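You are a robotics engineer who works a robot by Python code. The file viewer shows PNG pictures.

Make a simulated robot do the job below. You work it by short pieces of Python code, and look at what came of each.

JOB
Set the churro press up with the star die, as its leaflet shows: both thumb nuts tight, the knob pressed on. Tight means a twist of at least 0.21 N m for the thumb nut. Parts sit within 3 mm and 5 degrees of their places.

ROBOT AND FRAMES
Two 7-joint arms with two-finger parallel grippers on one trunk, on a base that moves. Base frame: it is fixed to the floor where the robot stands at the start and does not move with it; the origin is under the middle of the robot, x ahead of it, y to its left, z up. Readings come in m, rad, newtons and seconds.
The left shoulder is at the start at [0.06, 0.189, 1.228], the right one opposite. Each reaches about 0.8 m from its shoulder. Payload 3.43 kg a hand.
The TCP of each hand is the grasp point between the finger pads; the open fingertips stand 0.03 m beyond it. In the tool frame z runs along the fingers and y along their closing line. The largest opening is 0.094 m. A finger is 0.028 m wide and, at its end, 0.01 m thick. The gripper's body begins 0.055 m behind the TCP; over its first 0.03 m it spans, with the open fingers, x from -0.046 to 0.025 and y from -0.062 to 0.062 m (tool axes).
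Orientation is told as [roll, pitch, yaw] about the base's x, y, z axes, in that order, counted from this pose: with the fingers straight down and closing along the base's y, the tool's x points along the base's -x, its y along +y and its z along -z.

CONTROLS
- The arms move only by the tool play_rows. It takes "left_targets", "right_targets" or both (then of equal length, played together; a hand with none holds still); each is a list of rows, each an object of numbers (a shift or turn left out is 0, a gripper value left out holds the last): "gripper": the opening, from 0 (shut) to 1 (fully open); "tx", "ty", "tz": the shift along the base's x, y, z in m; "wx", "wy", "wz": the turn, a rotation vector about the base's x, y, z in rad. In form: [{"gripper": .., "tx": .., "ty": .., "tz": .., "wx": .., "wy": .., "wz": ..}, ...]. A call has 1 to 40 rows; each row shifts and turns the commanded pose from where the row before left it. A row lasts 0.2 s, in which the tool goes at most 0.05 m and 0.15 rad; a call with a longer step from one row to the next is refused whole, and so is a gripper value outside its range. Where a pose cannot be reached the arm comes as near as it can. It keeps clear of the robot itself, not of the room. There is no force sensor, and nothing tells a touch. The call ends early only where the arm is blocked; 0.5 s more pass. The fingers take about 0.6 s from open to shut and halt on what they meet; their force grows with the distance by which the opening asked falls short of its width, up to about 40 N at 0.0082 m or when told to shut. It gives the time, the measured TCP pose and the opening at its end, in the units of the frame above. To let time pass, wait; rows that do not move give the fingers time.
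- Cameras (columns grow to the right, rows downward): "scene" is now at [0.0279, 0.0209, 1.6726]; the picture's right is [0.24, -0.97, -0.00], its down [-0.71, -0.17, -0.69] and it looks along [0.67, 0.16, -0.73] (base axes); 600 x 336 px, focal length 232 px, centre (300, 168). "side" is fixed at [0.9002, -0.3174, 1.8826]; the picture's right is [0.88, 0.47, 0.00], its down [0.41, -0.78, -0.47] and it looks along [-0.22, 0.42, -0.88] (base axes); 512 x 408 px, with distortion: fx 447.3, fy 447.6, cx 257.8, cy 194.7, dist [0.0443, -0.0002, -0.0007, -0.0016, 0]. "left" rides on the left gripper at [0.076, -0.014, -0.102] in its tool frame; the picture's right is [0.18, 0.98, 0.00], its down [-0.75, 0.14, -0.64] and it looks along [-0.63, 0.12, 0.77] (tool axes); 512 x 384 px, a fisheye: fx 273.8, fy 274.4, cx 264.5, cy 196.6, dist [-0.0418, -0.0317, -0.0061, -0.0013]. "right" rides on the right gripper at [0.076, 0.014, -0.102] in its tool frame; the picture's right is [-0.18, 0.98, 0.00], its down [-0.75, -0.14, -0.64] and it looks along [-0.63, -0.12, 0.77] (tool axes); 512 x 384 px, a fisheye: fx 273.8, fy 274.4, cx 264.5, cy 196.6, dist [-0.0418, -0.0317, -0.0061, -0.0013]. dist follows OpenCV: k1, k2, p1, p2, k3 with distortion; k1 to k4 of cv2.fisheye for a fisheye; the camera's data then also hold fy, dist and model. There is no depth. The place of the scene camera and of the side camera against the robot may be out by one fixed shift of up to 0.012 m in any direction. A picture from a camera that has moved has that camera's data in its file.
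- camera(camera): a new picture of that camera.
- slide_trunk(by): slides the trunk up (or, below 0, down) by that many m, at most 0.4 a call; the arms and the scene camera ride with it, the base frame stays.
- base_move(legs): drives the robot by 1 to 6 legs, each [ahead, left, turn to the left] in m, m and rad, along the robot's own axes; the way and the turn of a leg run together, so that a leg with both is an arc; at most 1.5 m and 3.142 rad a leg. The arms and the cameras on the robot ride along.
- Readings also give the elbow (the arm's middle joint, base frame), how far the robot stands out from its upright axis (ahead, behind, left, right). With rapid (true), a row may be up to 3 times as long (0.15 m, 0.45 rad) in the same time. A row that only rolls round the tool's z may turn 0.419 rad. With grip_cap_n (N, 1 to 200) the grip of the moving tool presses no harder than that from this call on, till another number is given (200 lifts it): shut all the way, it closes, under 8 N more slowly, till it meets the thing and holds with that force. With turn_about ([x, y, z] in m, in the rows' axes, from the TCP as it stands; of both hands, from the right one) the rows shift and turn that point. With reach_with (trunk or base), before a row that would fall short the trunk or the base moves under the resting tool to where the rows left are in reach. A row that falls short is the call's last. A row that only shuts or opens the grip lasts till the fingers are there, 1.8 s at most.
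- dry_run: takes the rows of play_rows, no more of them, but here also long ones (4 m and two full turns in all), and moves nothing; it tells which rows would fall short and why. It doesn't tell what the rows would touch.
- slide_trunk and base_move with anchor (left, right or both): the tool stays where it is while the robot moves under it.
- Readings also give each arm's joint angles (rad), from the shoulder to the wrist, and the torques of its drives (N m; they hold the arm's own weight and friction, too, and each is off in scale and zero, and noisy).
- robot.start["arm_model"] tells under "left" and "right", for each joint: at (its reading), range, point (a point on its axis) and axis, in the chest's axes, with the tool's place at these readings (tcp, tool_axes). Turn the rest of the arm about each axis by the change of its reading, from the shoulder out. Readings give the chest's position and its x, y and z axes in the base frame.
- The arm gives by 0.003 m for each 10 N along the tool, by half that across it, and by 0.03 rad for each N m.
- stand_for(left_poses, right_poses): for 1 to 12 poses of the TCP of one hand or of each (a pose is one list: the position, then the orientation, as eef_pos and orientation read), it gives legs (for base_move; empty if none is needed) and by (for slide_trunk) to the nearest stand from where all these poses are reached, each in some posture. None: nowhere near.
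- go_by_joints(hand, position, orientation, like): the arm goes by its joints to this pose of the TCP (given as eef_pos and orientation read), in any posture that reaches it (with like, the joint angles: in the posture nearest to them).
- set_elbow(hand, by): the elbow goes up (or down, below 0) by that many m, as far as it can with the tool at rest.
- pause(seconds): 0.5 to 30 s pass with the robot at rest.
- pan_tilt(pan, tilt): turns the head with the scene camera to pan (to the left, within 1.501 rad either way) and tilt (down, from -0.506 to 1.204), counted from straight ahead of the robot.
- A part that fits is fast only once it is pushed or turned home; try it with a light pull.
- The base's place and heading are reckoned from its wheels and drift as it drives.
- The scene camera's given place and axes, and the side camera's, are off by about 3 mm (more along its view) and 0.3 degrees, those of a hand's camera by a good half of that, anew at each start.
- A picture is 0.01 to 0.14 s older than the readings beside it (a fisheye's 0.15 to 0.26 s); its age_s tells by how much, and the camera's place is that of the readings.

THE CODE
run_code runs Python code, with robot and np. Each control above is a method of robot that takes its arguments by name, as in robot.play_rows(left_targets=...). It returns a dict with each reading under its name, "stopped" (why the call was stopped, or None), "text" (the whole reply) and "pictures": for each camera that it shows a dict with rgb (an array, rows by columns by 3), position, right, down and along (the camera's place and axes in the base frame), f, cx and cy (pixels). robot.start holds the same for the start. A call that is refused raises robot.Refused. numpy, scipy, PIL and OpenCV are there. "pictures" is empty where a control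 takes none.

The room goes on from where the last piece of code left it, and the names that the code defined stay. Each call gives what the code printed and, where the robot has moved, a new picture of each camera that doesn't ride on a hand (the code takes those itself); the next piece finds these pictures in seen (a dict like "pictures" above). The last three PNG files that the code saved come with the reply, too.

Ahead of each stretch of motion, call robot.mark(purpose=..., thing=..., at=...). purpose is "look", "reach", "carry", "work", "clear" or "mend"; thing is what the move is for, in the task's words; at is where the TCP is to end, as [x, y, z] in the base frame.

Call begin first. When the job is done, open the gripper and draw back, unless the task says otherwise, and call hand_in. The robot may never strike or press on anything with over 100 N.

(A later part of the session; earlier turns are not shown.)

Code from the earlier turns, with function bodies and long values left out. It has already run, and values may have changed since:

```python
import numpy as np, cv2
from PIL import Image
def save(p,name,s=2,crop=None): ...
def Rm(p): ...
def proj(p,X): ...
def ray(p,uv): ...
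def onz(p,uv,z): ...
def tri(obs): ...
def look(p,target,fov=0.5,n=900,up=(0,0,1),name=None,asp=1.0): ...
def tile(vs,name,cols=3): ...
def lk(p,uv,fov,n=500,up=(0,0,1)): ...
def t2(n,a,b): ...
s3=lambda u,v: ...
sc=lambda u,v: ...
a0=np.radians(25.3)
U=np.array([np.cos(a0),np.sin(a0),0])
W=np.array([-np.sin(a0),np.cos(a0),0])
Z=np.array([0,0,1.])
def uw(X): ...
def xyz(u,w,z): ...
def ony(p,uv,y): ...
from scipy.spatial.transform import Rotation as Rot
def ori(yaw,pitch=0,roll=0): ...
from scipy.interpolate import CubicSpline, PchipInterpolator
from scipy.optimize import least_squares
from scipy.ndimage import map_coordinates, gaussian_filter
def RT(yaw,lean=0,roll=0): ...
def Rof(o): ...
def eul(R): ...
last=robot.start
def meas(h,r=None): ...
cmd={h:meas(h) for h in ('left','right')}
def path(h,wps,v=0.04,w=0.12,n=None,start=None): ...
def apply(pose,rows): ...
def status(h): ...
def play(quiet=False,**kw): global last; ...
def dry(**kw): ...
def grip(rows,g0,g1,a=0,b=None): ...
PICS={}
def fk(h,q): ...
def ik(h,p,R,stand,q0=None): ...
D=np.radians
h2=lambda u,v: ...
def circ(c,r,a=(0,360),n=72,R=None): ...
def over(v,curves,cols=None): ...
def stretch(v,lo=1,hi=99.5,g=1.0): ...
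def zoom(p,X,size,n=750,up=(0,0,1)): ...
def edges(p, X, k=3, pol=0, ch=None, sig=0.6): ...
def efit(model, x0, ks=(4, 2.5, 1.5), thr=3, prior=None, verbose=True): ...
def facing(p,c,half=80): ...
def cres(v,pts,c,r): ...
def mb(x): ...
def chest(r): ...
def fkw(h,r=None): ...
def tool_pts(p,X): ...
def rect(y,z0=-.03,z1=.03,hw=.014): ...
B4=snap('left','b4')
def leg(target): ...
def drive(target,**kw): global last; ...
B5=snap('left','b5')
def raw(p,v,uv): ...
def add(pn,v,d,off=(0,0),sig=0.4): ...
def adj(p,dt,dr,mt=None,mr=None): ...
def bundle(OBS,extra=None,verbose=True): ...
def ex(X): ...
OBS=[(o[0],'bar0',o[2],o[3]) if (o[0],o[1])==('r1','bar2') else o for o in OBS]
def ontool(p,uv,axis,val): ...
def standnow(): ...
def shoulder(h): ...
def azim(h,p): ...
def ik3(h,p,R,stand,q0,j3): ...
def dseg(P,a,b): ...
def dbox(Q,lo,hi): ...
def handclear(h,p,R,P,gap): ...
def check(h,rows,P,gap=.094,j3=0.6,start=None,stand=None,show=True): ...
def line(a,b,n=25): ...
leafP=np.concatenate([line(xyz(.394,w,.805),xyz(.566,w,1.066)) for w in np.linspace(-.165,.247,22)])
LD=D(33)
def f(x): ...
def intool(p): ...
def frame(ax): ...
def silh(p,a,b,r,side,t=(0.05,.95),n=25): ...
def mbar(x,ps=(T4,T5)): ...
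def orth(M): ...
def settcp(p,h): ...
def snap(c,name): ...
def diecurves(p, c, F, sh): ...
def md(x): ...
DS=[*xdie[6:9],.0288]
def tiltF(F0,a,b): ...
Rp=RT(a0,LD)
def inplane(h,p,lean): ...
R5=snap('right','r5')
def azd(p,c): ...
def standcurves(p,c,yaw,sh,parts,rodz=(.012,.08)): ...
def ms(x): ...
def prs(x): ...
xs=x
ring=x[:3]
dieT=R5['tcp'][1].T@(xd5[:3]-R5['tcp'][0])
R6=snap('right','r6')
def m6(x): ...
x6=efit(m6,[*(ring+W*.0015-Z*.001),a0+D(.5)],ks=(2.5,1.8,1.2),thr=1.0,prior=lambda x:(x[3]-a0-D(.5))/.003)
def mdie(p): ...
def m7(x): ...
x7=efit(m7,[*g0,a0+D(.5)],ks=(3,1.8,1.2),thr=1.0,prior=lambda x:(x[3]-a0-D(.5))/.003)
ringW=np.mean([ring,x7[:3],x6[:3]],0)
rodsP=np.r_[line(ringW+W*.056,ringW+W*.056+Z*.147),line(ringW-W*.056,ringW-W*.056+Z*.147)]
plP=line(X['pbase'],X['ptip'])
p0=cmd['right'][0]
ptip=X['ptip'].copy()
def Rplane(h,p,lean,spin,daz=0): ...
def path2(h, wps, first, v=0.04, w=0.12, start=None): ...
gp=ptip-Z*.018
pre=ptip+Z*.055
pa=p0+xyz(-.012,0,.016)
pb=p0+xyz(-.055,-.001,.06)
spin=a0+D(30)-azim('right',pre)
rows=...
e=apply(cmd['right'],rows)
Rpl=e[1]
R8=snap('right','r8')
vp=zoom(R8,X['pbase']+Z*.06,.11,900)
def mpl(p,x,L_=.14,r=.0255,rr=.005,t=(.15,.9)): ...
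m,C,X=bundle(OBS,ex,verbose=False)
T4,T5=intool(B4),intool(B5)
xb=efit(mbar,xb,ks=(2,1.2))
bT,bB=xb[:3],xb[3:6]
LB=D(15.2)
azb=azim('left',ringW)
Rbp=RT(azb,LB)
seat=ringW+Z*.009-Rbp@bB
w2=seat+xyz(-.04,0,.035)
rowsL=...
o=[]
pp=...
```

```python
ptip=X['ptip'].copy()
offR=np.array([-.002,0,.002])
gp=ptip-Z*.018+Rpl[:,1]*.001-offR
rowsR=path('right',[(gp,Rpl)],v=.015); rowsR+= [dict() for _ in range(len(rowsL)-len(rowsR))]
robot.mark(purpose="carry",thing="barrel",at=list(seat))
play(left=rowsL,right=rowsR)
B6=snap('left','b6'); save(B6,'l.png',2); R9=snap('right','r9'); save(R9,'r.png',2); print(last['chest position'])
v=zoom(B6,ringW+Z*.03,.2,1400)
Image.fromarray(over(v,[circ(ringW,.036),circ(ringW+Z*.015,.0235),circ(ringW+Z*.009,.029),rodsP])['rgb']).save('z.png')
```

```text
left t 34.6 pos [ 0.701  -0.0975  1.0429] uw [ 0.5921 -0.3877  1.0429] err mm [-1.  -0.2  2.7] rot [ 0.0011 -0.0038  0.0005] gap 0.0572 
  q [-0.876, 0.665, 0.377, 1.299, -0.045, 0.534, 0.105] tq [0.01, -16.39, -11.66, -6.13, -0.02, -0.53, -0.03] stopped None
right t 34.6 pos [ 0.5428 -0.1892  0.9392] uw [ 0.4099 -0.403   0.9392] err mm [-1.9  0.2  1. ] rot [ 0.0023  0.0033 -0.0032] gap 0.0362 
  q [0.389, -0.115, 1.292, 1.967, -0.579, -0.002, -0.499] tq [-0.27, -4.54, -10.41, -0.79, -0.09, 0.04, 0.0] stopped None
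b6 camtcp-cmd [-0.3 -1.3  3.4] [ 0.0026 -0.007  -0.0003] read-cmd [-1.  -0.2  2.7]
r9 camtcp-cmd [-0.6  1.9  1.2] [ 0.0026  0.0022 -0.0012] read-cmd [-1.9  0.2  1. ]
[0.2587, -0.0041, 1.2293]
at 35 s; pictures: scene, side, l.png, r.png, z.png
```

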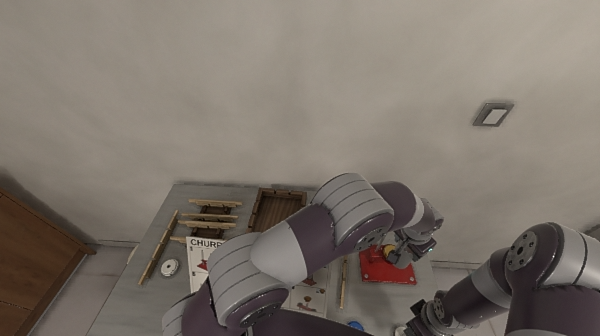

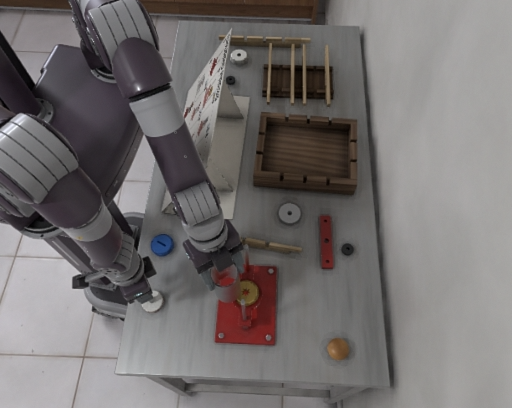

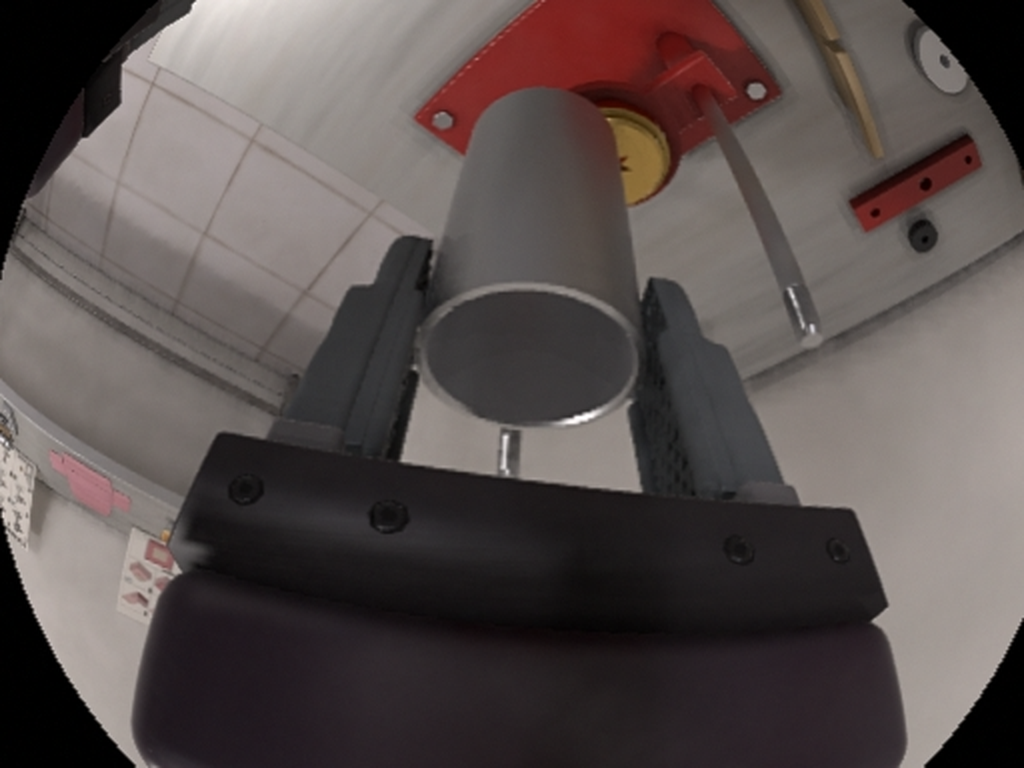

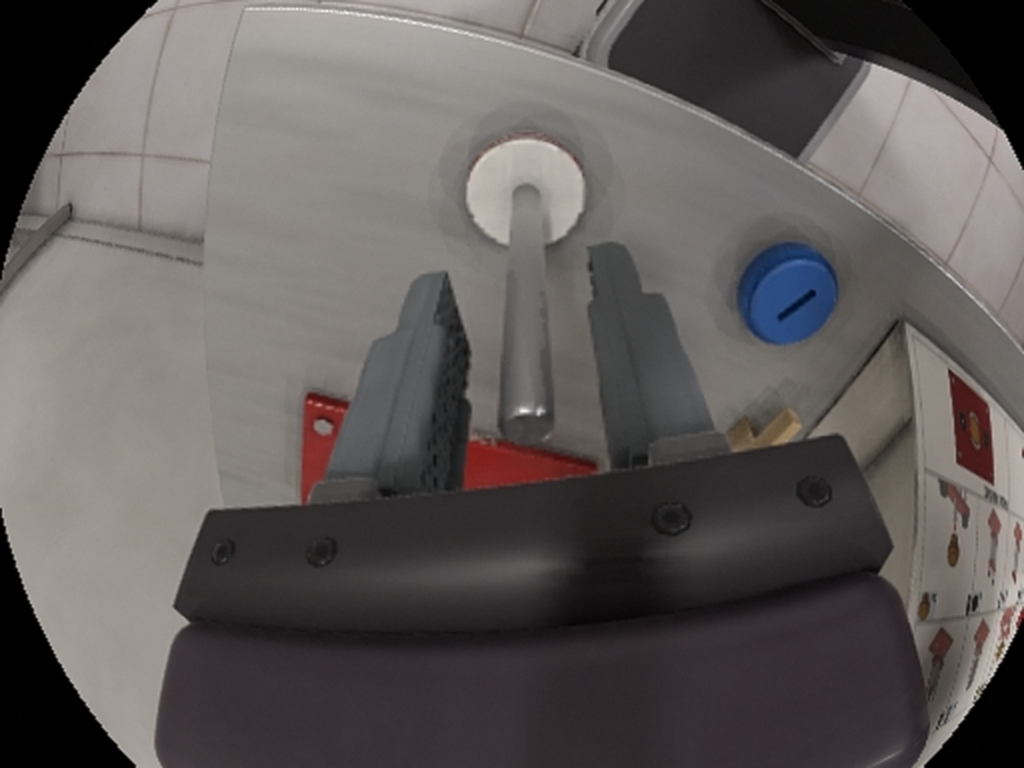

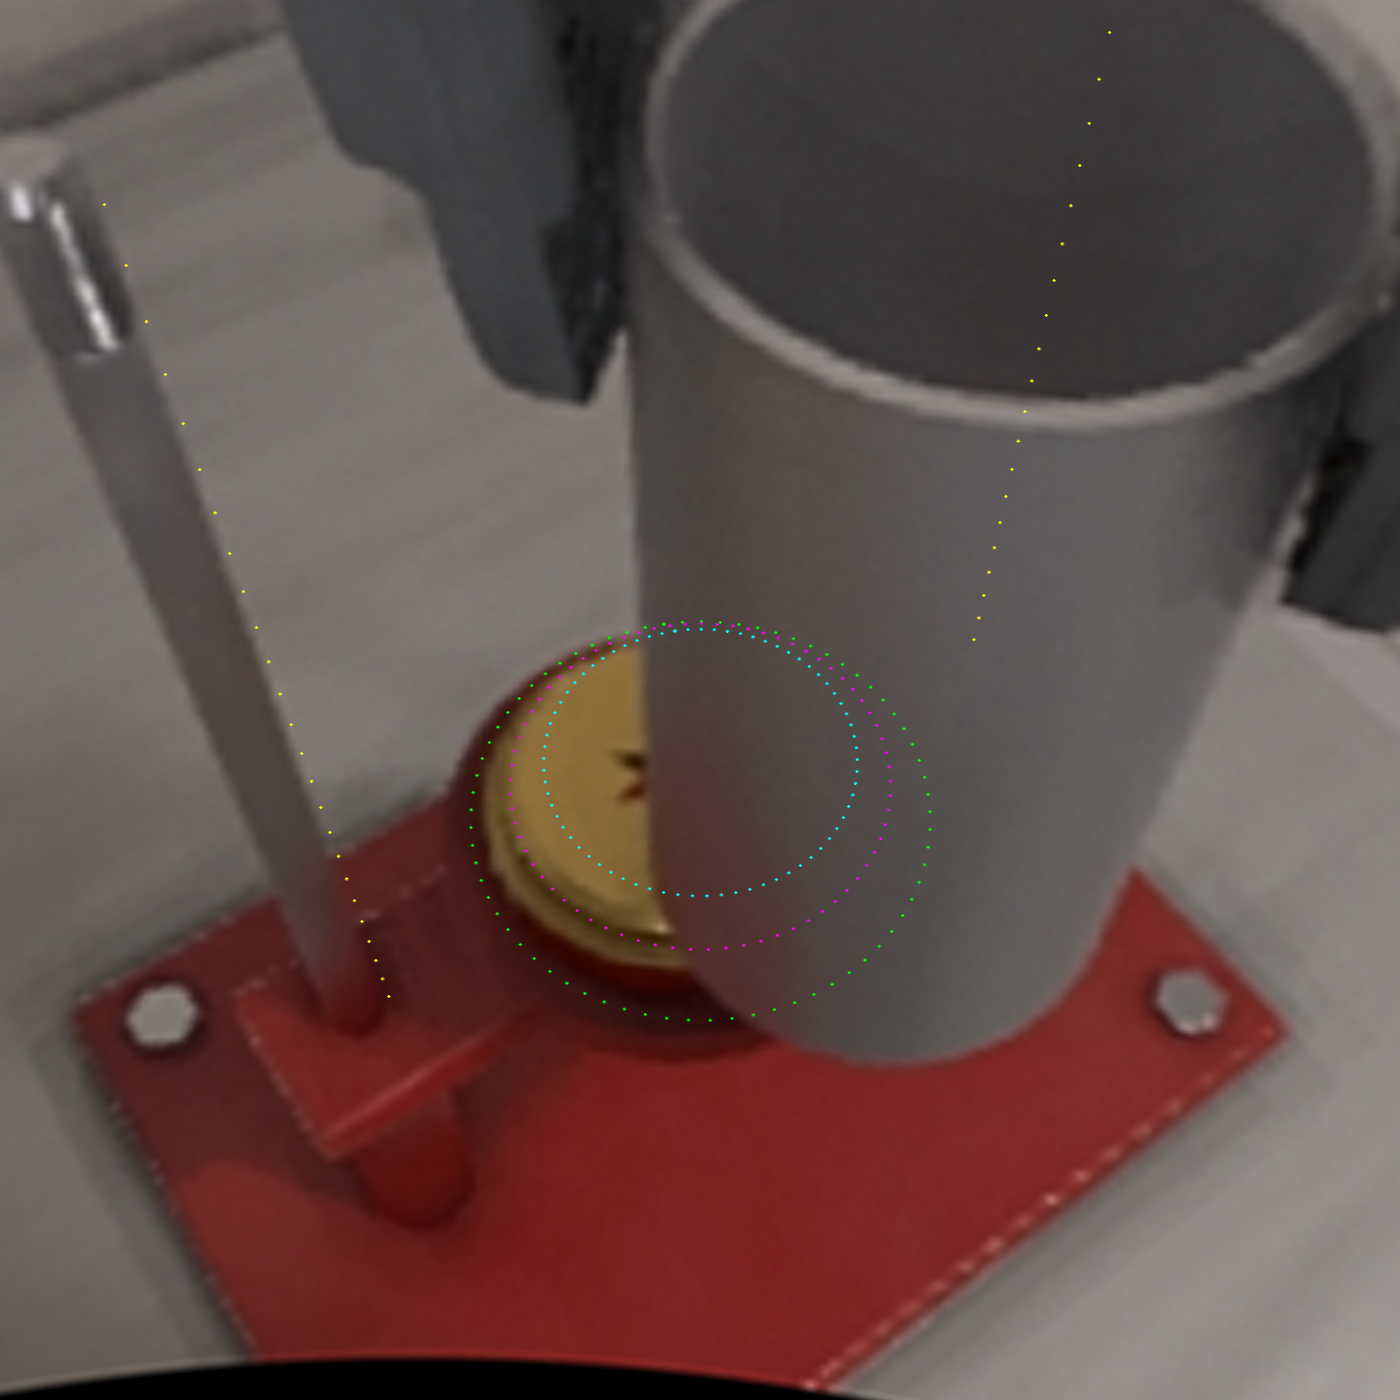

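```python
def incyl(P,a,b,r,m=0):
    ax=b-a; L_=np.linalg.norm(ax); ax=ax/L_; t=(P-a)@ax; d=np.linalg.norm(P-a-t[...,None]*ax,axis=-1)
    return (t>-m)&(t<L_+m)&(d<r+m)
def inbox(Q,lo,hi,m=0): return np.all((Q>np.array(lo)-m)&(Q<np.array(hi)+m),axis=-1)
def visible(p,Xs,gap,occ=(),own=()):
    d=p['position']-Xs; Ln=np.linalg.norm(d,axis=1); s=np.arange(.0025,Ln.max(),.001)
    P=Xs[:,None]+(d/Ln[:,None])[:,None]*np.minimum(s[None,:,None],Ln[:,None,None])
    hit=np.zeros(P.shape[:2],bool)
    if 'tcp' in p and gap is not None:
        Q=(P-p['tcp'][0])@p['tcp'][1]; A=Q.copy(); A[...,1]=abs(A[...,1]); g=gap/2
        hit|=inbox(A,[-.015,g-.001,0],[.017,g+.013,.032],.001)|inbox(A,[-.016,g-.001,-.06],[.017,g+.019,.004],.001)|inbox(Q,[-.046,-.056,-.11],[.026,.056,-.054])
    for o in occ: hit|=incyl(P,*o,.0012)
    for f in own: hit|=f(P)
    uv=proj(p,Xs); h_,w_=p['rgb'].shape[:2]
    ok=(uv[:,0]>4)&(uv[:,0]<w_-5)&(uv[:,1]>4)&(uv[:,1]<h_-5)
    if p.get('model')=='fisheye': ok&=np.hypot(uv[:,0]-p['cx'],uv[:,1]-p['cy'])<255
    return ok&~hit.any(1)
def efit2(model,x0,vis,ks=(4,2.5,1.5),thr=1.2,prior=None,verbose=True,xs=1e-3):
    x=np.array(x0,float)
    for k in ks:
        M=model(x); V=[vis(m_[0],m_[1]) for m_ in M]
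        E=[edges(m_[0],m_[1],k,*m_[2:]) if v_.any() else None for m_,v_ in zip(M,V)]
        Wt=[None if e is None else v_*np.where(e[2]>thr,np.minimum(1,np.sqrt(e[2]/(4*thr))),0) for e,v_ in zip(E,V)]
        def f(y):
            r=[(((proj(m_[0],m_[1])-e[0])*e[1]).sum(1)*w)[w>0] for m_,e,w in zip(model(y),E,Wt) if e is not None]
            if prior is not None: r.append(np.atleast_1d(prior(y)))
            return np.concatenate(r)
        s=least_squares(f,x,loss='cauchy' if k<2 else 'soft_l1',f_scale=0.35,x_scale=xs); x=s.x
    if verbose: print('rms',round(s.fun.std(),2),'med',round(np.median(abs(s.fun)),2),'n',len(s.fun))
    return x,[(m_[0],m_[1][w>0]) for m_,w in zip(model(x),Wt) if w is not None and (w>0).any()]
def pose6(x): return x[:3],Rot.from_rotvec(x[3:6]).as_matrix()@Rot.from_euler('z',a0).as_matrix()
# shape: lug half width, lug end, plate hx, hy, plate top z, post r
SS=np.array([.013,.069,.065,.09,-.075,.008])
def standM(p,x,ss,die=True,rodtop=.125):
    c,F=pose6(x); T=lambda Q:c+np.asarray(Q,float)@F.T; e=F.T@(p['position']-c); a=np.degrees(np.arctan2(e[1],e[0])); out=[]
    def arc(z,r,a1,a2,n=30): out.append(T(circ([0,0,z],r,(a1,a2),n)))
    for s0 in (0,180):
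        arc(0,.036,s0-62,s0+62,36)
    for s0 in (0,180):
        t=np.radians(s0)
        if np.cos(t)*e[0]>0: arc(-.01,.036,max(s0-60,(a-s0+180)%360-180+s0-70),min(s0+60,(a-s0+180)%360-180+s0+70),30)
    lw,le,hx,hy,pz,pr=ss
    for sy in (1,-1):
        for sx in (1,-1):
            out.append(T(line([sx*lw,sy*.039,0],[sx*lw,sy*(le-.003),0],12)))
            if sx*e[0]>lw: out.append(T(line([sx*lw,sy*.039,-.01],[sx*lw,sy*(le-.003),-.01],12)))
        out.append(T(line([-lw+.003,sy*le,0],[lw-.003,sy*le,0],8)))
        for side in (1,-1):
            out.append(silh(p,T([0,sy*.056,.012]),T([0,sy*.056,rodtop]),.004,side,(0,1),30))
    if e[0]<0: out.append(T(line([hx,-hy+.005,pz],[hx,hy-.005,pz],30)))
    for sy in (1,-1):
        if sy*e[1]<hy: out.append(T(line([-hx+.005,sy*hy,pz],[hx-.005,sy*hy,pz],25)))
    if die:
        arc(.015,DS[0],0,360,60); arc(.009,.029,a-110,a+110,40)
    return [(p,o,0) for o in out]
def standown(x,ss,die=True):
    c,F=pose6(x)
    def f(P):
        Q=(P-c)@F; A=np.abs(Q); r=np.hypot(Q[...,0],Q[...,1]); rr=np.hypot(Q[...,0],A[...,1]-.056); z=Q[...,2]
        h=((r<.0355)&(z<-.0005)&(z>-.0095))|((A[...,0]<ss[0]-.0005)&(A[...,1]<ss[1]-.0005)&(z<-.0005)&(z>-.0095))|((rr<.0036)&(z>0)&(z<.15))|((rr<ss[5]+.001)&(z<-.011)&(z>-.08))
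        if die: h|=((r<.0286)&(z>0)&(z<.0086))|((r<.0232)&(z>0)&(z<.0146))
        return h
    return f
T4=intool(B4)
def held(p,a,b,r): return (tool_pts(p,a),tool_pts(p,b),r)
upT=Rp.T@Z
INFO={'r1':(.094,[],False),'r5':(.058,[held(R5,dieT,dieT-upT*.016,.029)],False),'r6':(.058,[held(R6,dieT,dieT-upT*.016,.029)],False),'r7':(.058,[],True),'b6':(.058,[held(B6,bT,bB,.029)],True)}
names=list(INFO)
init={'r1':xs[9:12],'r5':ring,'r6':x6[:3],'r7':x7[:3],'b6':ringW+xyz(.0035,.004,0)}
def MM(x): return sum([standM(PICS[n],x[6+6*i:12+6*i],x[:6],INFO[n][2]) for i,n in enumerate(names)],[])
x0=np.r_[SS,np.ravel([np.r_[init[n],0,0,D(.5)] for n in names])]
def VV(p,Xs):
    i=[PICS[n] is p for n in names].index(True); n=names[i]
    return visible(p,Xs,INFO[n][0],INFO[n][1],[standown(x0[6+6*i:12+6*i],SS,INFO[n][2])])
M=MM(x0)
tile([over(zoom(PICS[n],ringW,.24,900),[m_[1][VV(m_[0],m_[1])] for m_ in M if m_[0] is PICS[n]],[0]*99) for n in ('r1','r5','r7','b6')],'z.png',2)
```

```text
at 35 s; pictures: z.png
```

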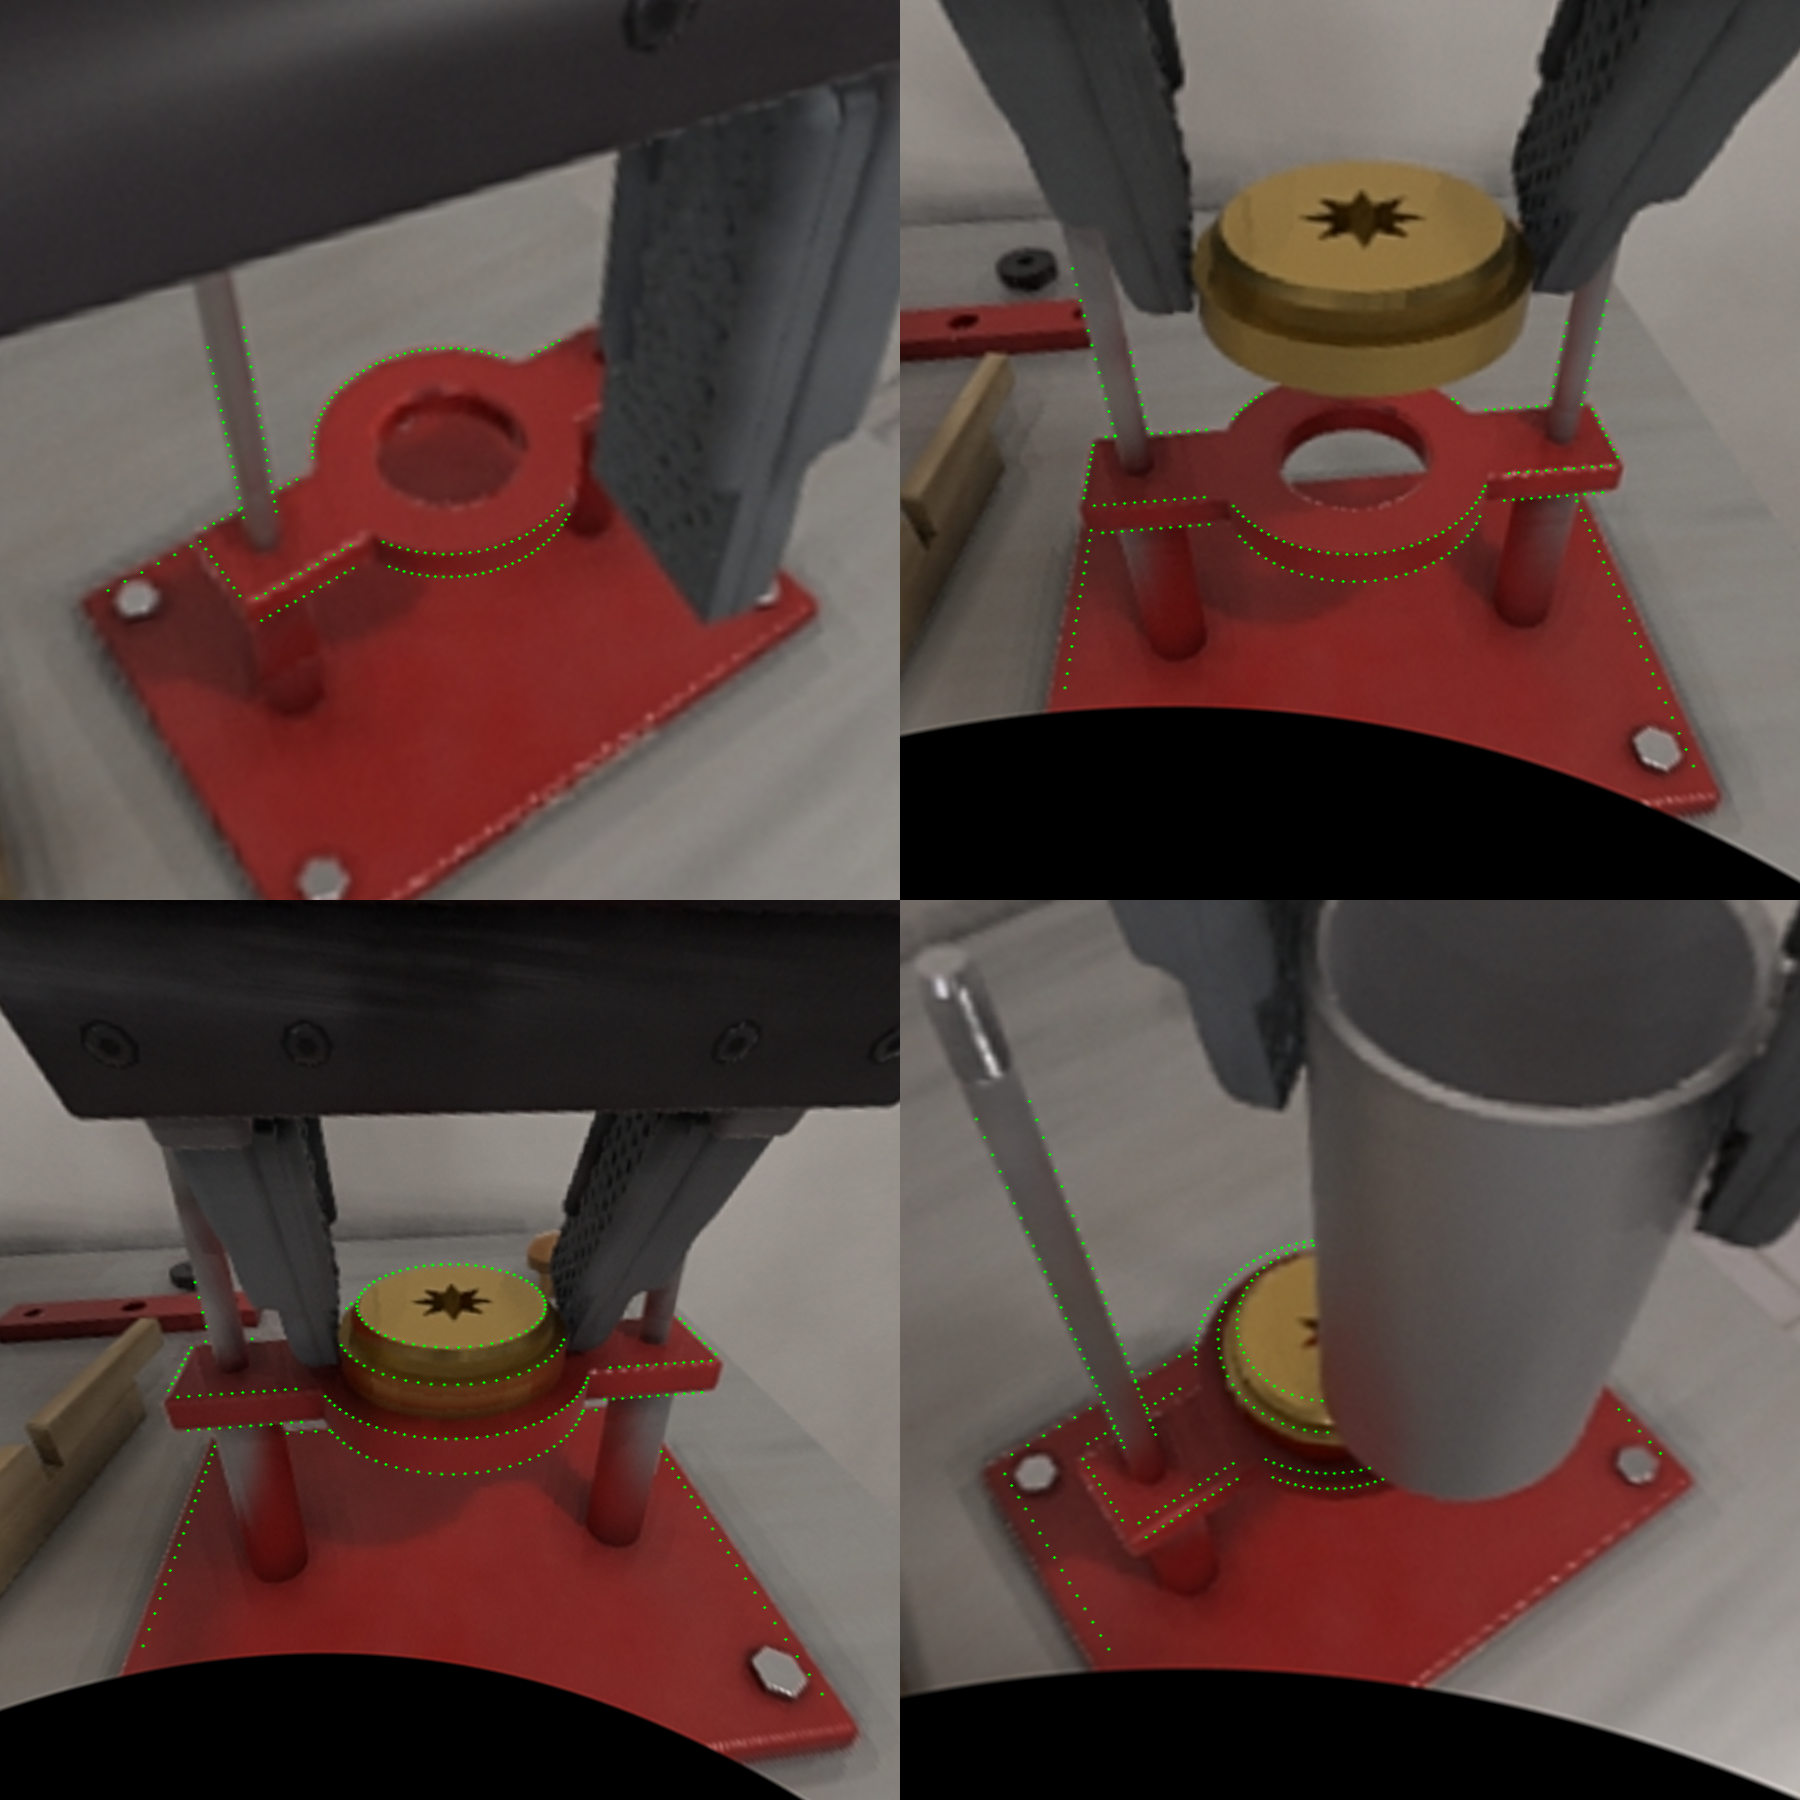

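```python
def bolts(p,x,bb):
    c,F=pose6(x); return [(p,c+circ([sx*bb[0],sy*bb[1],bb[2]],bb[3],(0,345),24)@F.T,0,[-.6,.8,.8]) for sx in (1,-1) for sy in (1,-1)]
SS=np.array([.0135,.070,.068,.094,-.075,.008]); BB=np.array([.055,.080,-.0725,.0055])
init['b6']=ringW+xyz(.002,.005,0)
def MM(x): return sum([standM(PICS[n],x[10+6*i:16+6*i],x[:6],INFO[n][2])+bolts(PICS[n],x[10+6*i:16+6*i],x[6:10]) for i,n in enumerate(names)],[])
x0=np.r_[SS,BB,np.ravel([np.r_[init[n],0,0,D(.5)] for n in names])]
def VV(p,Xs):
    i=[PICS[n] is p for n in names].index(True); n=names[i]
    return visible(p,Xs,INFO[n][0],INFO[n][1],[standown(x0[10+6*i:16+6*i],SS,INFO[n][2])])
def pr_(x):
    y=x[10:].reshape(-1,6); return np.r_[(y[:,3:5]/.003*.3).ravel(),(x[5]-.008)*1e3,(y[:,5]-y[:,5].mean())/.003*.3]
import time; t0=time.time()
xx,cur=efit2(MM,x0,VV,ks=(4,2.5,1.5,1.2),prior=pr_); print(time.time()-t0)
SS,BB=xx[:6],xx[6:10]; print(SS,BB)
FIT={}
for i,n in enumerate(names): FIT[n]=xx[10+6*i:16+6*i]; print(n,uw(FIT[n][:3]),FIT[n][3:])
tile([over(zoom(PICS[n],ringW,.24,900),[c[1] for c in cur if c[0] is PICS[n]],[0]*99) for n in ('r1','r5','r7','b6')],'z.png',2)
```

```text
rms 0.36 med 0.18 n 1223
82.65940546989441
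[ 0.0125  0.069   0.0689  0.0941 -0.0762  0.008 ] [ 0.0552  0.0799 -0.0708  0.006 ]
r1 [ 0.6391 -0.3946  0.8844] [-0.0056  0.0075  0.0071]
r5 [ 0.6355 -0.3945  0.8855] [-0.0042  0.0084  0.0093]
r6 [ 0.6381 -0.3931  0.8815] [-0.0046  0.0028  0.0066]
r7 [ 0.6366 -0.3942  0.8843] [-0.0029  0.001   0.0075]
b6 [ 0.6359 -0.3886  0.8866] [0.0019 0.005  0.0075]
at 35 s; pictures: z.png
```

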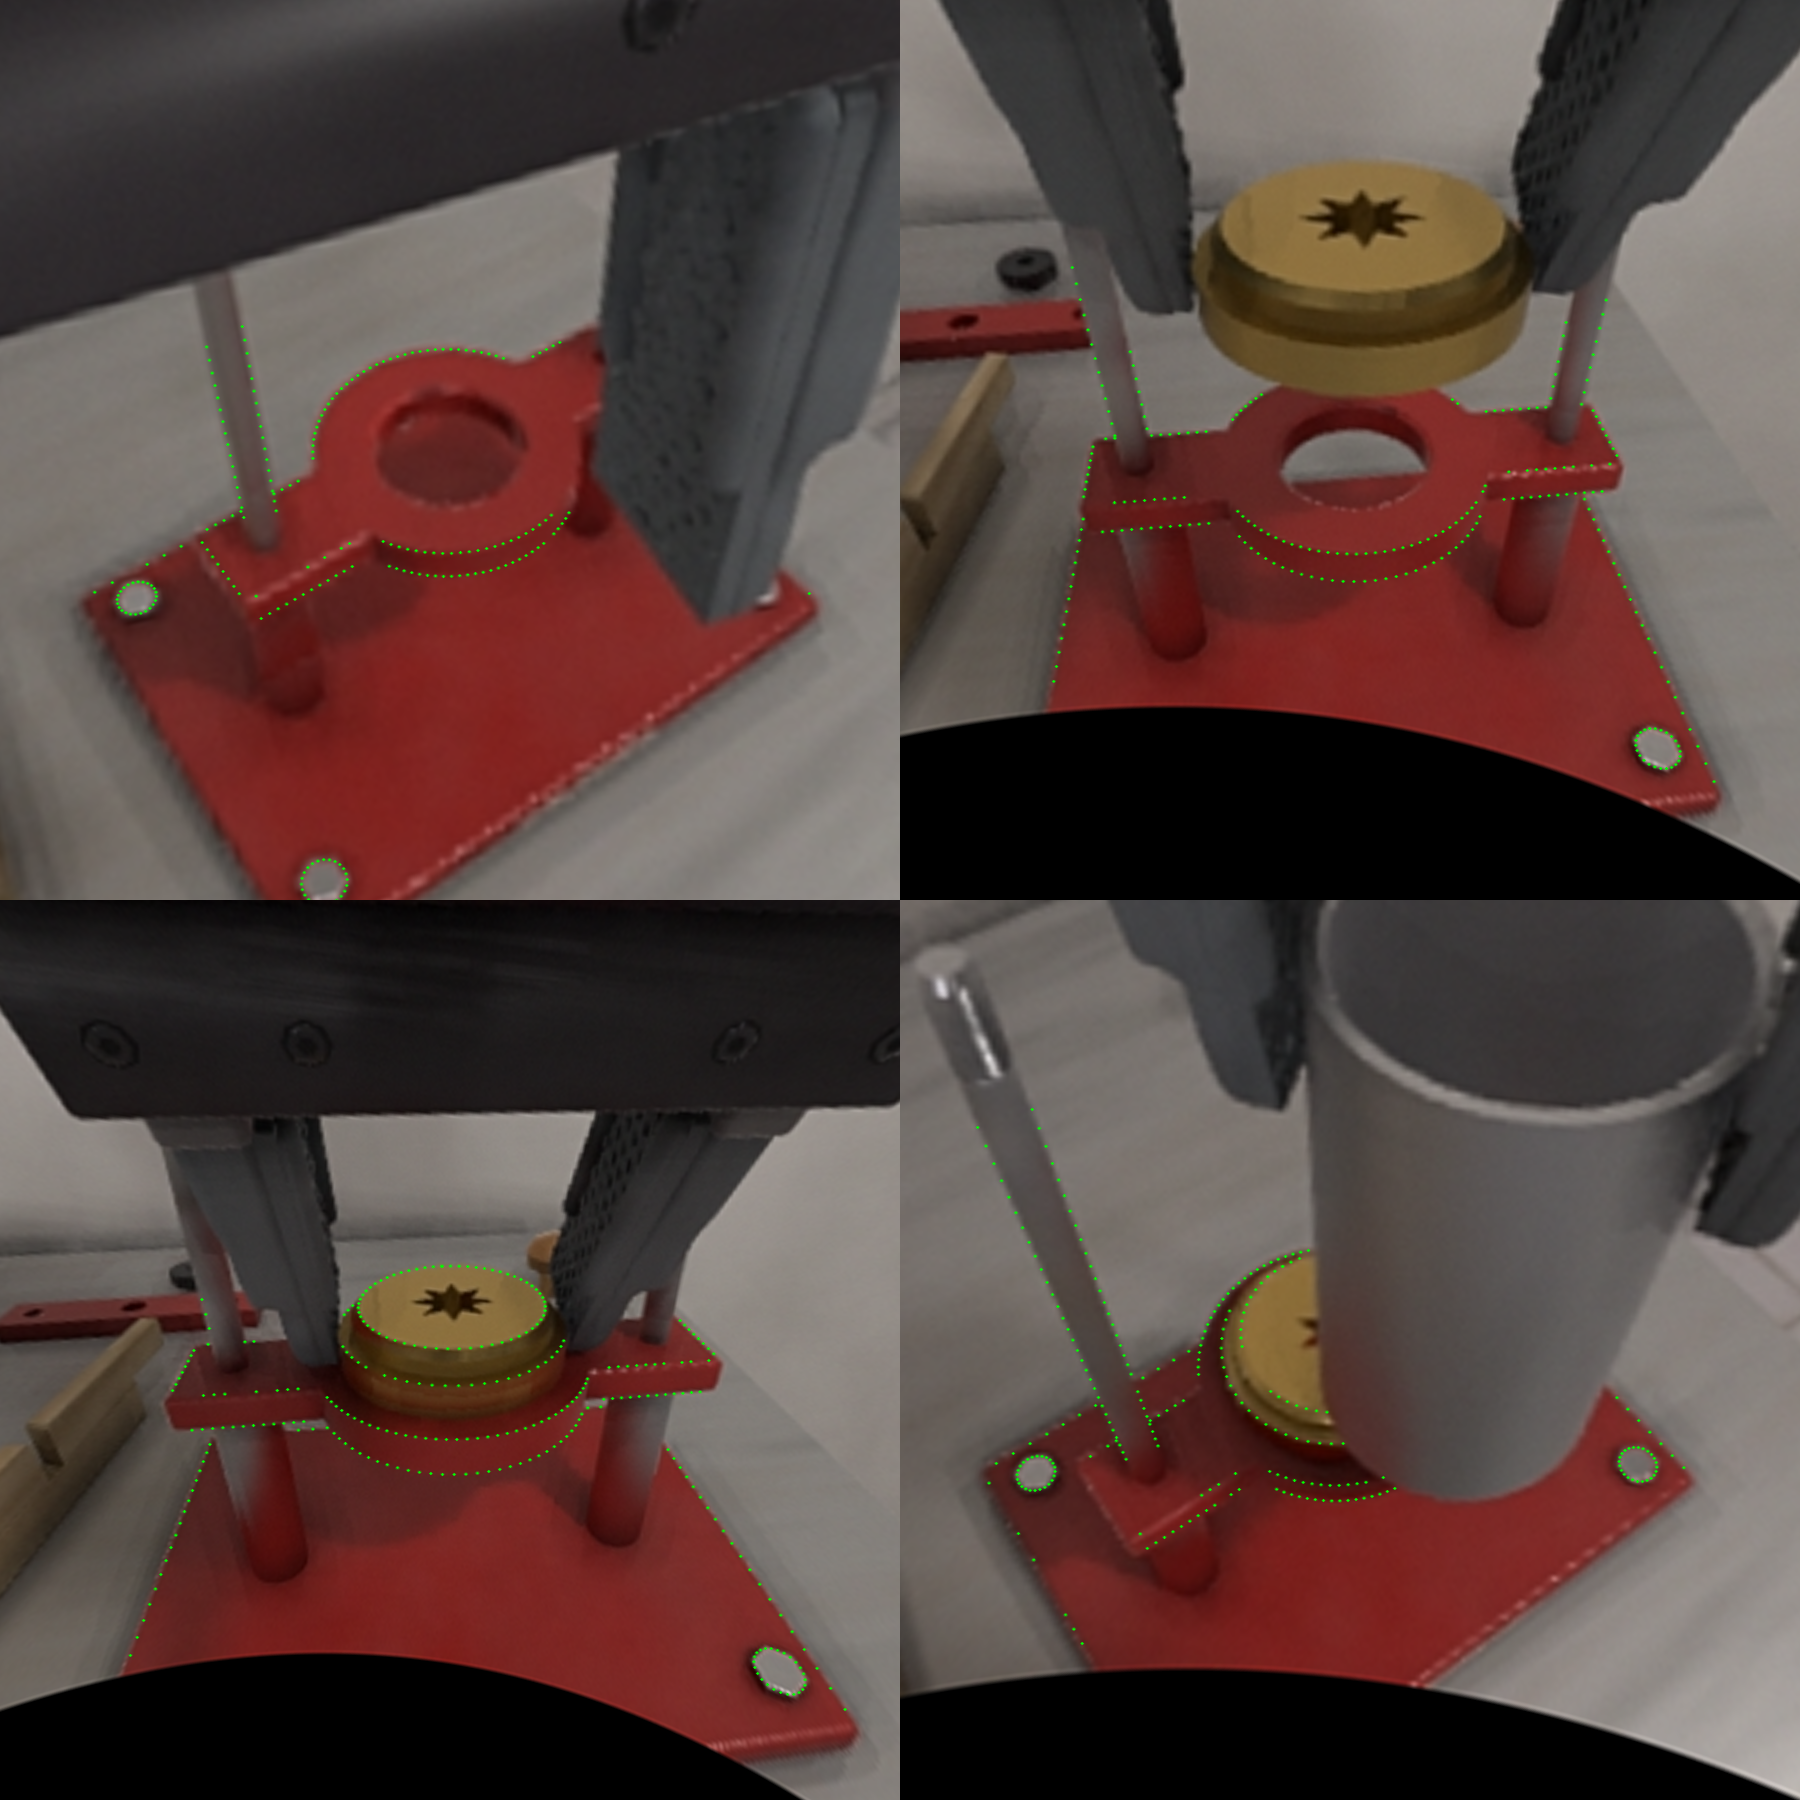

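```python
from scipy.ndimage import spline_filter
_Rm=Rm
def Rm(p):
    k=(p['right'].tobytes(),p['along'].tobytes())
    c=p.get('_R')
    if c is None or c[0]!=k: c=(k,_Rm(p)); p['_R']=c
    return c[1]
_CH={}
def edges(p,X,k=3,pol=0,ch=None,sig=0.6):
    uv=proj(p,X); t=np.gradient(uv,axis=0); t/=np.linalg.norm(t,axis=1)[:,None]+1e-9; n=np.c_[t[:,1],-t[:,0]]
    s=np.arange(-k-.25,k+.26,0.125); q=uv[:,None]+s[None,:,None]*n[:,None]
    key=(id(p['rgb']),pol!=0,None if ch is None else tuple(ch))
    if key not in _CH:
        im=p['rgb'].astype(float)
        chans=[im@np.array(ch,float)] if ch is not None else ([im.mean(2)] if pol else [im[...,i] for i in range(3)])
        _CH[key]=(p['rgb'],[spline_filter(gaussian_filter(c,sig),3) for c in chans])
    G=[]
    for c in _CH[key][1]:
        pr=sum(map_coordinates(c,[q[...,1]+o*t[:,None,1],q[...,0]+o*t[:,None,0]],order=3,mode='mirror',prefilter=False) for o in (-.7,0,.7))/3
        G.append(np.gradient(pr,s,axis=1))
    g=np.maximum(G[0]*pol,0) if pol else np.sqrt(sum(x**2 for x in G))
    i=g.argmax(1); ok=(i>0)&(i<len(s)-1)
    return uv+s[i][:,None]*n,n,g.max(1)*ok
def fitstand(p,x0,gap,occ,die=True,ks=(3,2,1.2),rodtop=.125,extra=None):
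    own=[standown(x0,SS,die)]
    x,cur=efit2(lambda x:standM(p,x,SS,die,rodtop)+bolts(p,x,BB)+(extra(p,x) if extra else []),x0,lambda p_,Xs:visible(p_,Xs,gap,occ,own),ks=ks,prior=lambda x:np.r_[x[3:5]/.003*.5,(x[5]-x0[5])/.005*.3])
    print('stand',uw(x[:3]),x[3:]); return x,[c[1] for c in cur]
T6=intool(B6)
xb6=efit(lambda x:mbar(x,(T6,)),xb,ks=(2,1.2))
xb=efit(lambda x:mbar(x,(T4,T5,T6)),xb,ks=(2,1.2)); bT,bB=xb[:3],xb[3:6]
print('len',np.linalg.norm(bB-bT),'lean',np.degrees(np.arctan2(xb[3]-xb[0],xb[5]-xb[2])),np.degrees(np.arctan2(xb[4]-xb[1],xb[5]-xb[2])))
t0=time.time(); s6,cur=fitstand(B6,FIT['b6'],.058,[held(B6,bT,bB,.029)]); print(time.time()-t0)
c,F=pose6(s6); ax=tool_pts(B6,bT)-tool_pts(B6,bB); ax/=np.linalg.norm(ax)
print('axis in stand',F.T@ax,'delta',F.T@(c+F[:,2]*.009-tool_pts(B6,bB)))
```

```text
fit [-0.0039  0.0003  0.0051  0.0233  0.001   0.1137  0.0256] rms px 0.3 n 113 sd mm [0.2  0.06 0.32 0.08 0.06 0.52 0.11]
code21:9: RuntimeWarning: invalid value encountered in sqrt
  o=r*(c*e+side*np.sqrt(1-c*c)*g); return np.linspace(a+(b-a)*t[0],a+(b-a)*t[1],n)+o
fit [-0.0044  0.0004  0.006   0.0235  0.001   0.1123  0.0257] rms px 0.36 n 346 sd mm [0.11 0.04 0.15 0.05 0.04 0.33 0.07]
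len 0.109865074181636 lean 14.690782408526864 0.2941404696704253
rms 0.38 med 0.19 n 248
stand [ 0.636  -0.3886  0.8865] [0.0016 0.0053 0.0075]
1.2156696319580078
axis in stand [-0.0206  0.0091  0.9997] delta [ 0.0384  0.0051 -0.0335]
at 35 s; pictures: none, as the robot has not moved
```

```python
def goal(h,p,ptT,target,rot=np.zeros(3)):
    # commanded pose that takes the held point ptT (tool frame, as seen in picture p) to target (as seen in p), turning by rot
    Q=Rot.from_rotvec(rot).as_matrix(); tp,tR=p['tcp']
    new=target-Q@tR@ptT
    return cmd[h][0]+(new-tp),Q@cmd[h][1]
rot=np.cross(ax,(F[:,2]+Z)/2)*0.85; print(rot)
g1,R1_=goal('left',B6,bB,c+F[:,2]*(.009+.015),rot)
rows=path('left',[(g1+Z*.008-U*.01,R1_),(g1,R1_)],v=.015)
check('left',rows,rodsP+W*.005+Z*.005,gap=.058,j3=.38,show=False)
play(left=rows)
B7=snap('left','b7')
def predict(s,pa,pb):
    # stand pose s seen in picture pa -> guess for pb
    s=s.copy(); s[:3]+=((pb['tcp'][0]-pb['cmd'][0])-(pa['tcp'][0]-pa['cmd'][0]))*.7; return s
s7,cur=fitstand(B7,predict(s6,B6,B7),.058,[held(B7,bT,bB,.029)])
T7=intool(B7); xb7=efit(lambda x:mbar(x,(T7,)),xb,ks=(2,1.2))
c,F=pose6(s7); ax=tool_pts(B7,bT)-tool_pts(B7,bB); ax/=np.linalg.norm(ax)
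print('axis in stand',F.T@ax,'delta',F.T@(c+F[:,2]*.009-tool_pts(B7,bB)))
v=zoom(B7,ringW+Z*.03,.22,1500)
Image.fromarray(over(v,cur+[tool_pts(B7,a[1]) for a in mbar(xb,(T7,))],[0]*len(cur)+[1]*9)['rgb']).save('z.png')
```

```text
[-0.0013  0.0169  0.    ]
min mm {'finger': 13, 'body': 31, 'cam': 79, 'wrist': 64, 'fore': 139}
left t 36.0 pos [ 0.7345 -0.0762  1.0241] uw [ 0.6315 -0.3828  1.0241] err mm [-1.7 -0.4  2.4] rot [ 0.0013 -0.0073 -0.0016] gap 0.0572 
  q [-0.798, 0.768, 0.347, 1.203, 0.012, 0.564, -0.017] tq [-0.06, -17.39, -11.69, -6.02, -0.07, -0.69, 0.02] stopped None
b7 camtcp-cmd [-1.  -0.4  1.9] [ 0.0007 -0.0079  0.0004] read-cmd [-1.7 -0.4  2.4]
Traceback (most recent call last):
  File "code41", line 16, in <module>
    s7,cur=fitstand(B7,predict(s6,B6,B7),.058,[held(B7,bT,bB,.029)])
           ~~~~~~~~^^^^^^^^^^^^^^^^^^^^^^^^^^^^^^^^^^^^^^^^^^^^^^^^^
  File "code40", line 28, in fitstand
    x,cur=efit2(lambda x:standM(p,x,SS,die,rodtop)+bolts(p,x,BB)+(extra(p,x) if extra else []),x0,lambda p_,Xs:visible(p_,Xs,gap,occ,own),ks=ks,prior=lambda x:np.r_[x[3:5]/.003*.5,(x[5]-x0[5])/.005*.3])
          ~~~~~^^^^^^^^^^^^^^^^^^^^^^^^^^^^^^^^^^^^^^^^^^^^^^^^^^^^^^^^^^^^^^^^^^^^^^^^^^^^^^^^^^^^^^^^^^^^^^^^^^^^^^^^^^^^^^^^^^^^^^^^^^^^^^^^^^^^^^^^^^^^^^^^^^^^^^^^^^^^^^^^^^^^^^^^^^^^^^^^^^^^^^^^^^^
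  File "code38", line 29, in efit2
    s=least_squares(f,x,loss='cauchy' if k<2 else 'soft_l1',f_scale=0.35,x_scale=xs); x=s.x
  File "code38", line 26, in f
    r=[(((proj(m_[0],m_[1])-e[0])*e[1]).sum(1)*w)[w>0] for m_,e,w in zip(model(y),E,Wt) if e is not None]
          ~~~~~~~~~~~~~~~~~^~~~~
ValueError: operands could not be broadcast together with shapes (60,2) (25,2)
at 36 s; pictures: scene, side
```

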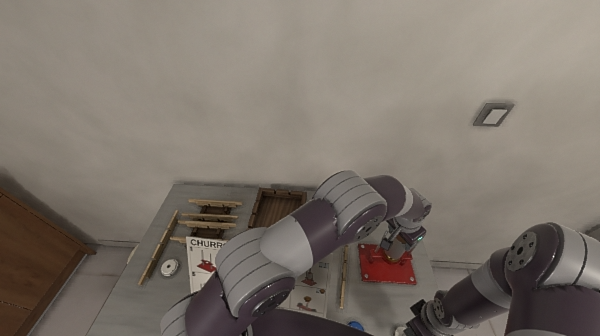

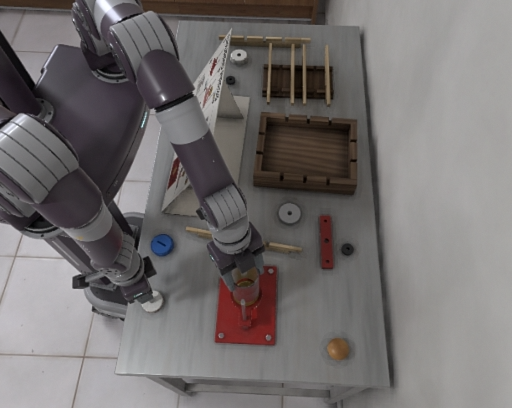

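```python
def standM(p,x,ss,die=True,rodtop=.125,e=None):
    c,F=pose6(x); T=lambda Q:c+np.asarray(Q,float)@F.T
    if e is None: e=F.T@(p['position']-c)
    a=np.degrees(np.arctan2(e[1],e[0])); out=[]
    def arc(z,r,a1,a2,n=30): out.append(T(circ([0,0,z],r,(a1,a2),n)))
    for s0 in (0,180): arc(0,.036,s0-62,s0+62,36)
    for s0 in (0,180):
        aa=(a-s0+180)%360-180+s0; lo,hi=max(s0-60,aa-70),min(s0+60,aa+70)
        if hi>lo+10: arc(-.01,.036,lo,hi,30)
    lw,le,hx,hy,pz,pr=ss
    for sy in (1,-1):
        for sx in (1,-1):
            out.append(T(line([sx*lw,sy*.039,0],[sx*lw,sy*(le-.003),0],12)))
            if sx*e[0]>lw: out.append(T(line([sx*lw,sy*.039,-.01],[sx*lw,sy*(le-.003),-.01],12)))
        out.append(T(line([-lw+.003,sy*le,0],[lw-.003,sy*le,0],8)))
        if np.hypot(e[0],e[1]-sy*.056)>.012:
            for side in (1,-1): out.append(silh(p,T([0,sy*.056,.012]),T([0,sy*.056,rodtop]),.004,side,(0,1),30))
    for sx in (1,-1):
        if sx*e[0]<hx: out.append(T(line([sx*hx,-hy+.005,pz],[sx*hx,hy-.005,pz],30)))
    for sy in (1,-1):
        if sy*e[1]<hy: out.append(T(line([-hx+.005,sy*hy,pz],[hx-.005,sy*hy,pz],25)))
    if die:
        arc(.015,DS[0],0,360,60); arc(.009,.029,a-110,a+110,40)
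    return [(p,o,0) for o in out]
def fitstand(p,x0,gap,occ,die=True,ks=(3,2,1.2),rodtop=.125,extra=None):
    own=[standown(x0,SS,die)]; c,F=pose6(x0); e=F.T@(p['position']-c)
    x,cur=efit2(lambda x:standM(p,x,SS,die,rodtop,e)+bolts(p,x,BB)+(extra(p,x) if extra else []),x0,lambda p_,Xs:visible(p_,Xs,gap,occ,own),ks=ks,prior=lambda x:np.r_[x[3:5]/.003*.5,(x[5]-x0[5])/.005*.3])
    print('stand',uw(x[:3]),x[3:]); return x,[c[1] for c in cur]
s7,cur=fitstand(B7,predict(s6,B6,B7),.058,[held(B7,bT,bB,.029)])
T7=intool(B7); xb7=efit(lambda x:mbar(x,(T7,)),xb,ks=(2,1.2))
c,F=pose6(s7); ax=tool_pts(B7,bT)-tool_pts(B7,bB); ax/=np.linalg.norm(ax)
print('axis in stand',F.T@ax,'delta',F.T@(c+F[:,2]*.009-tool_pts(B7,bB)))
v=zoom(B7,ringW+Z*.03,.22,1500)
Image.fromarray(over(v,cur+[tool_pts(B7,a[1]) for a in mbar(xb,(T7,))],[0]*len(cur)+[1]*9)['rgb']).save('z.png')
```

```text
rms 0.4 med 0.17 n 194
stand [ 0.6373 -0.3897  0.8846] [0.001  0.0041 0.0081]
fit [-0.0046  0.0006  0.0064  0.0237  0.0008  0.1103  0.026 ] rms px 0.28 n 125 sd mm [0.16 0.06 0.15 0.07 0.05 0.43 0.12]
axis in stand [-0.004  0.004  1.   ] delta [ 0.0016 -0.002  -0.0155]
at 36 s; pictures: z.png
```

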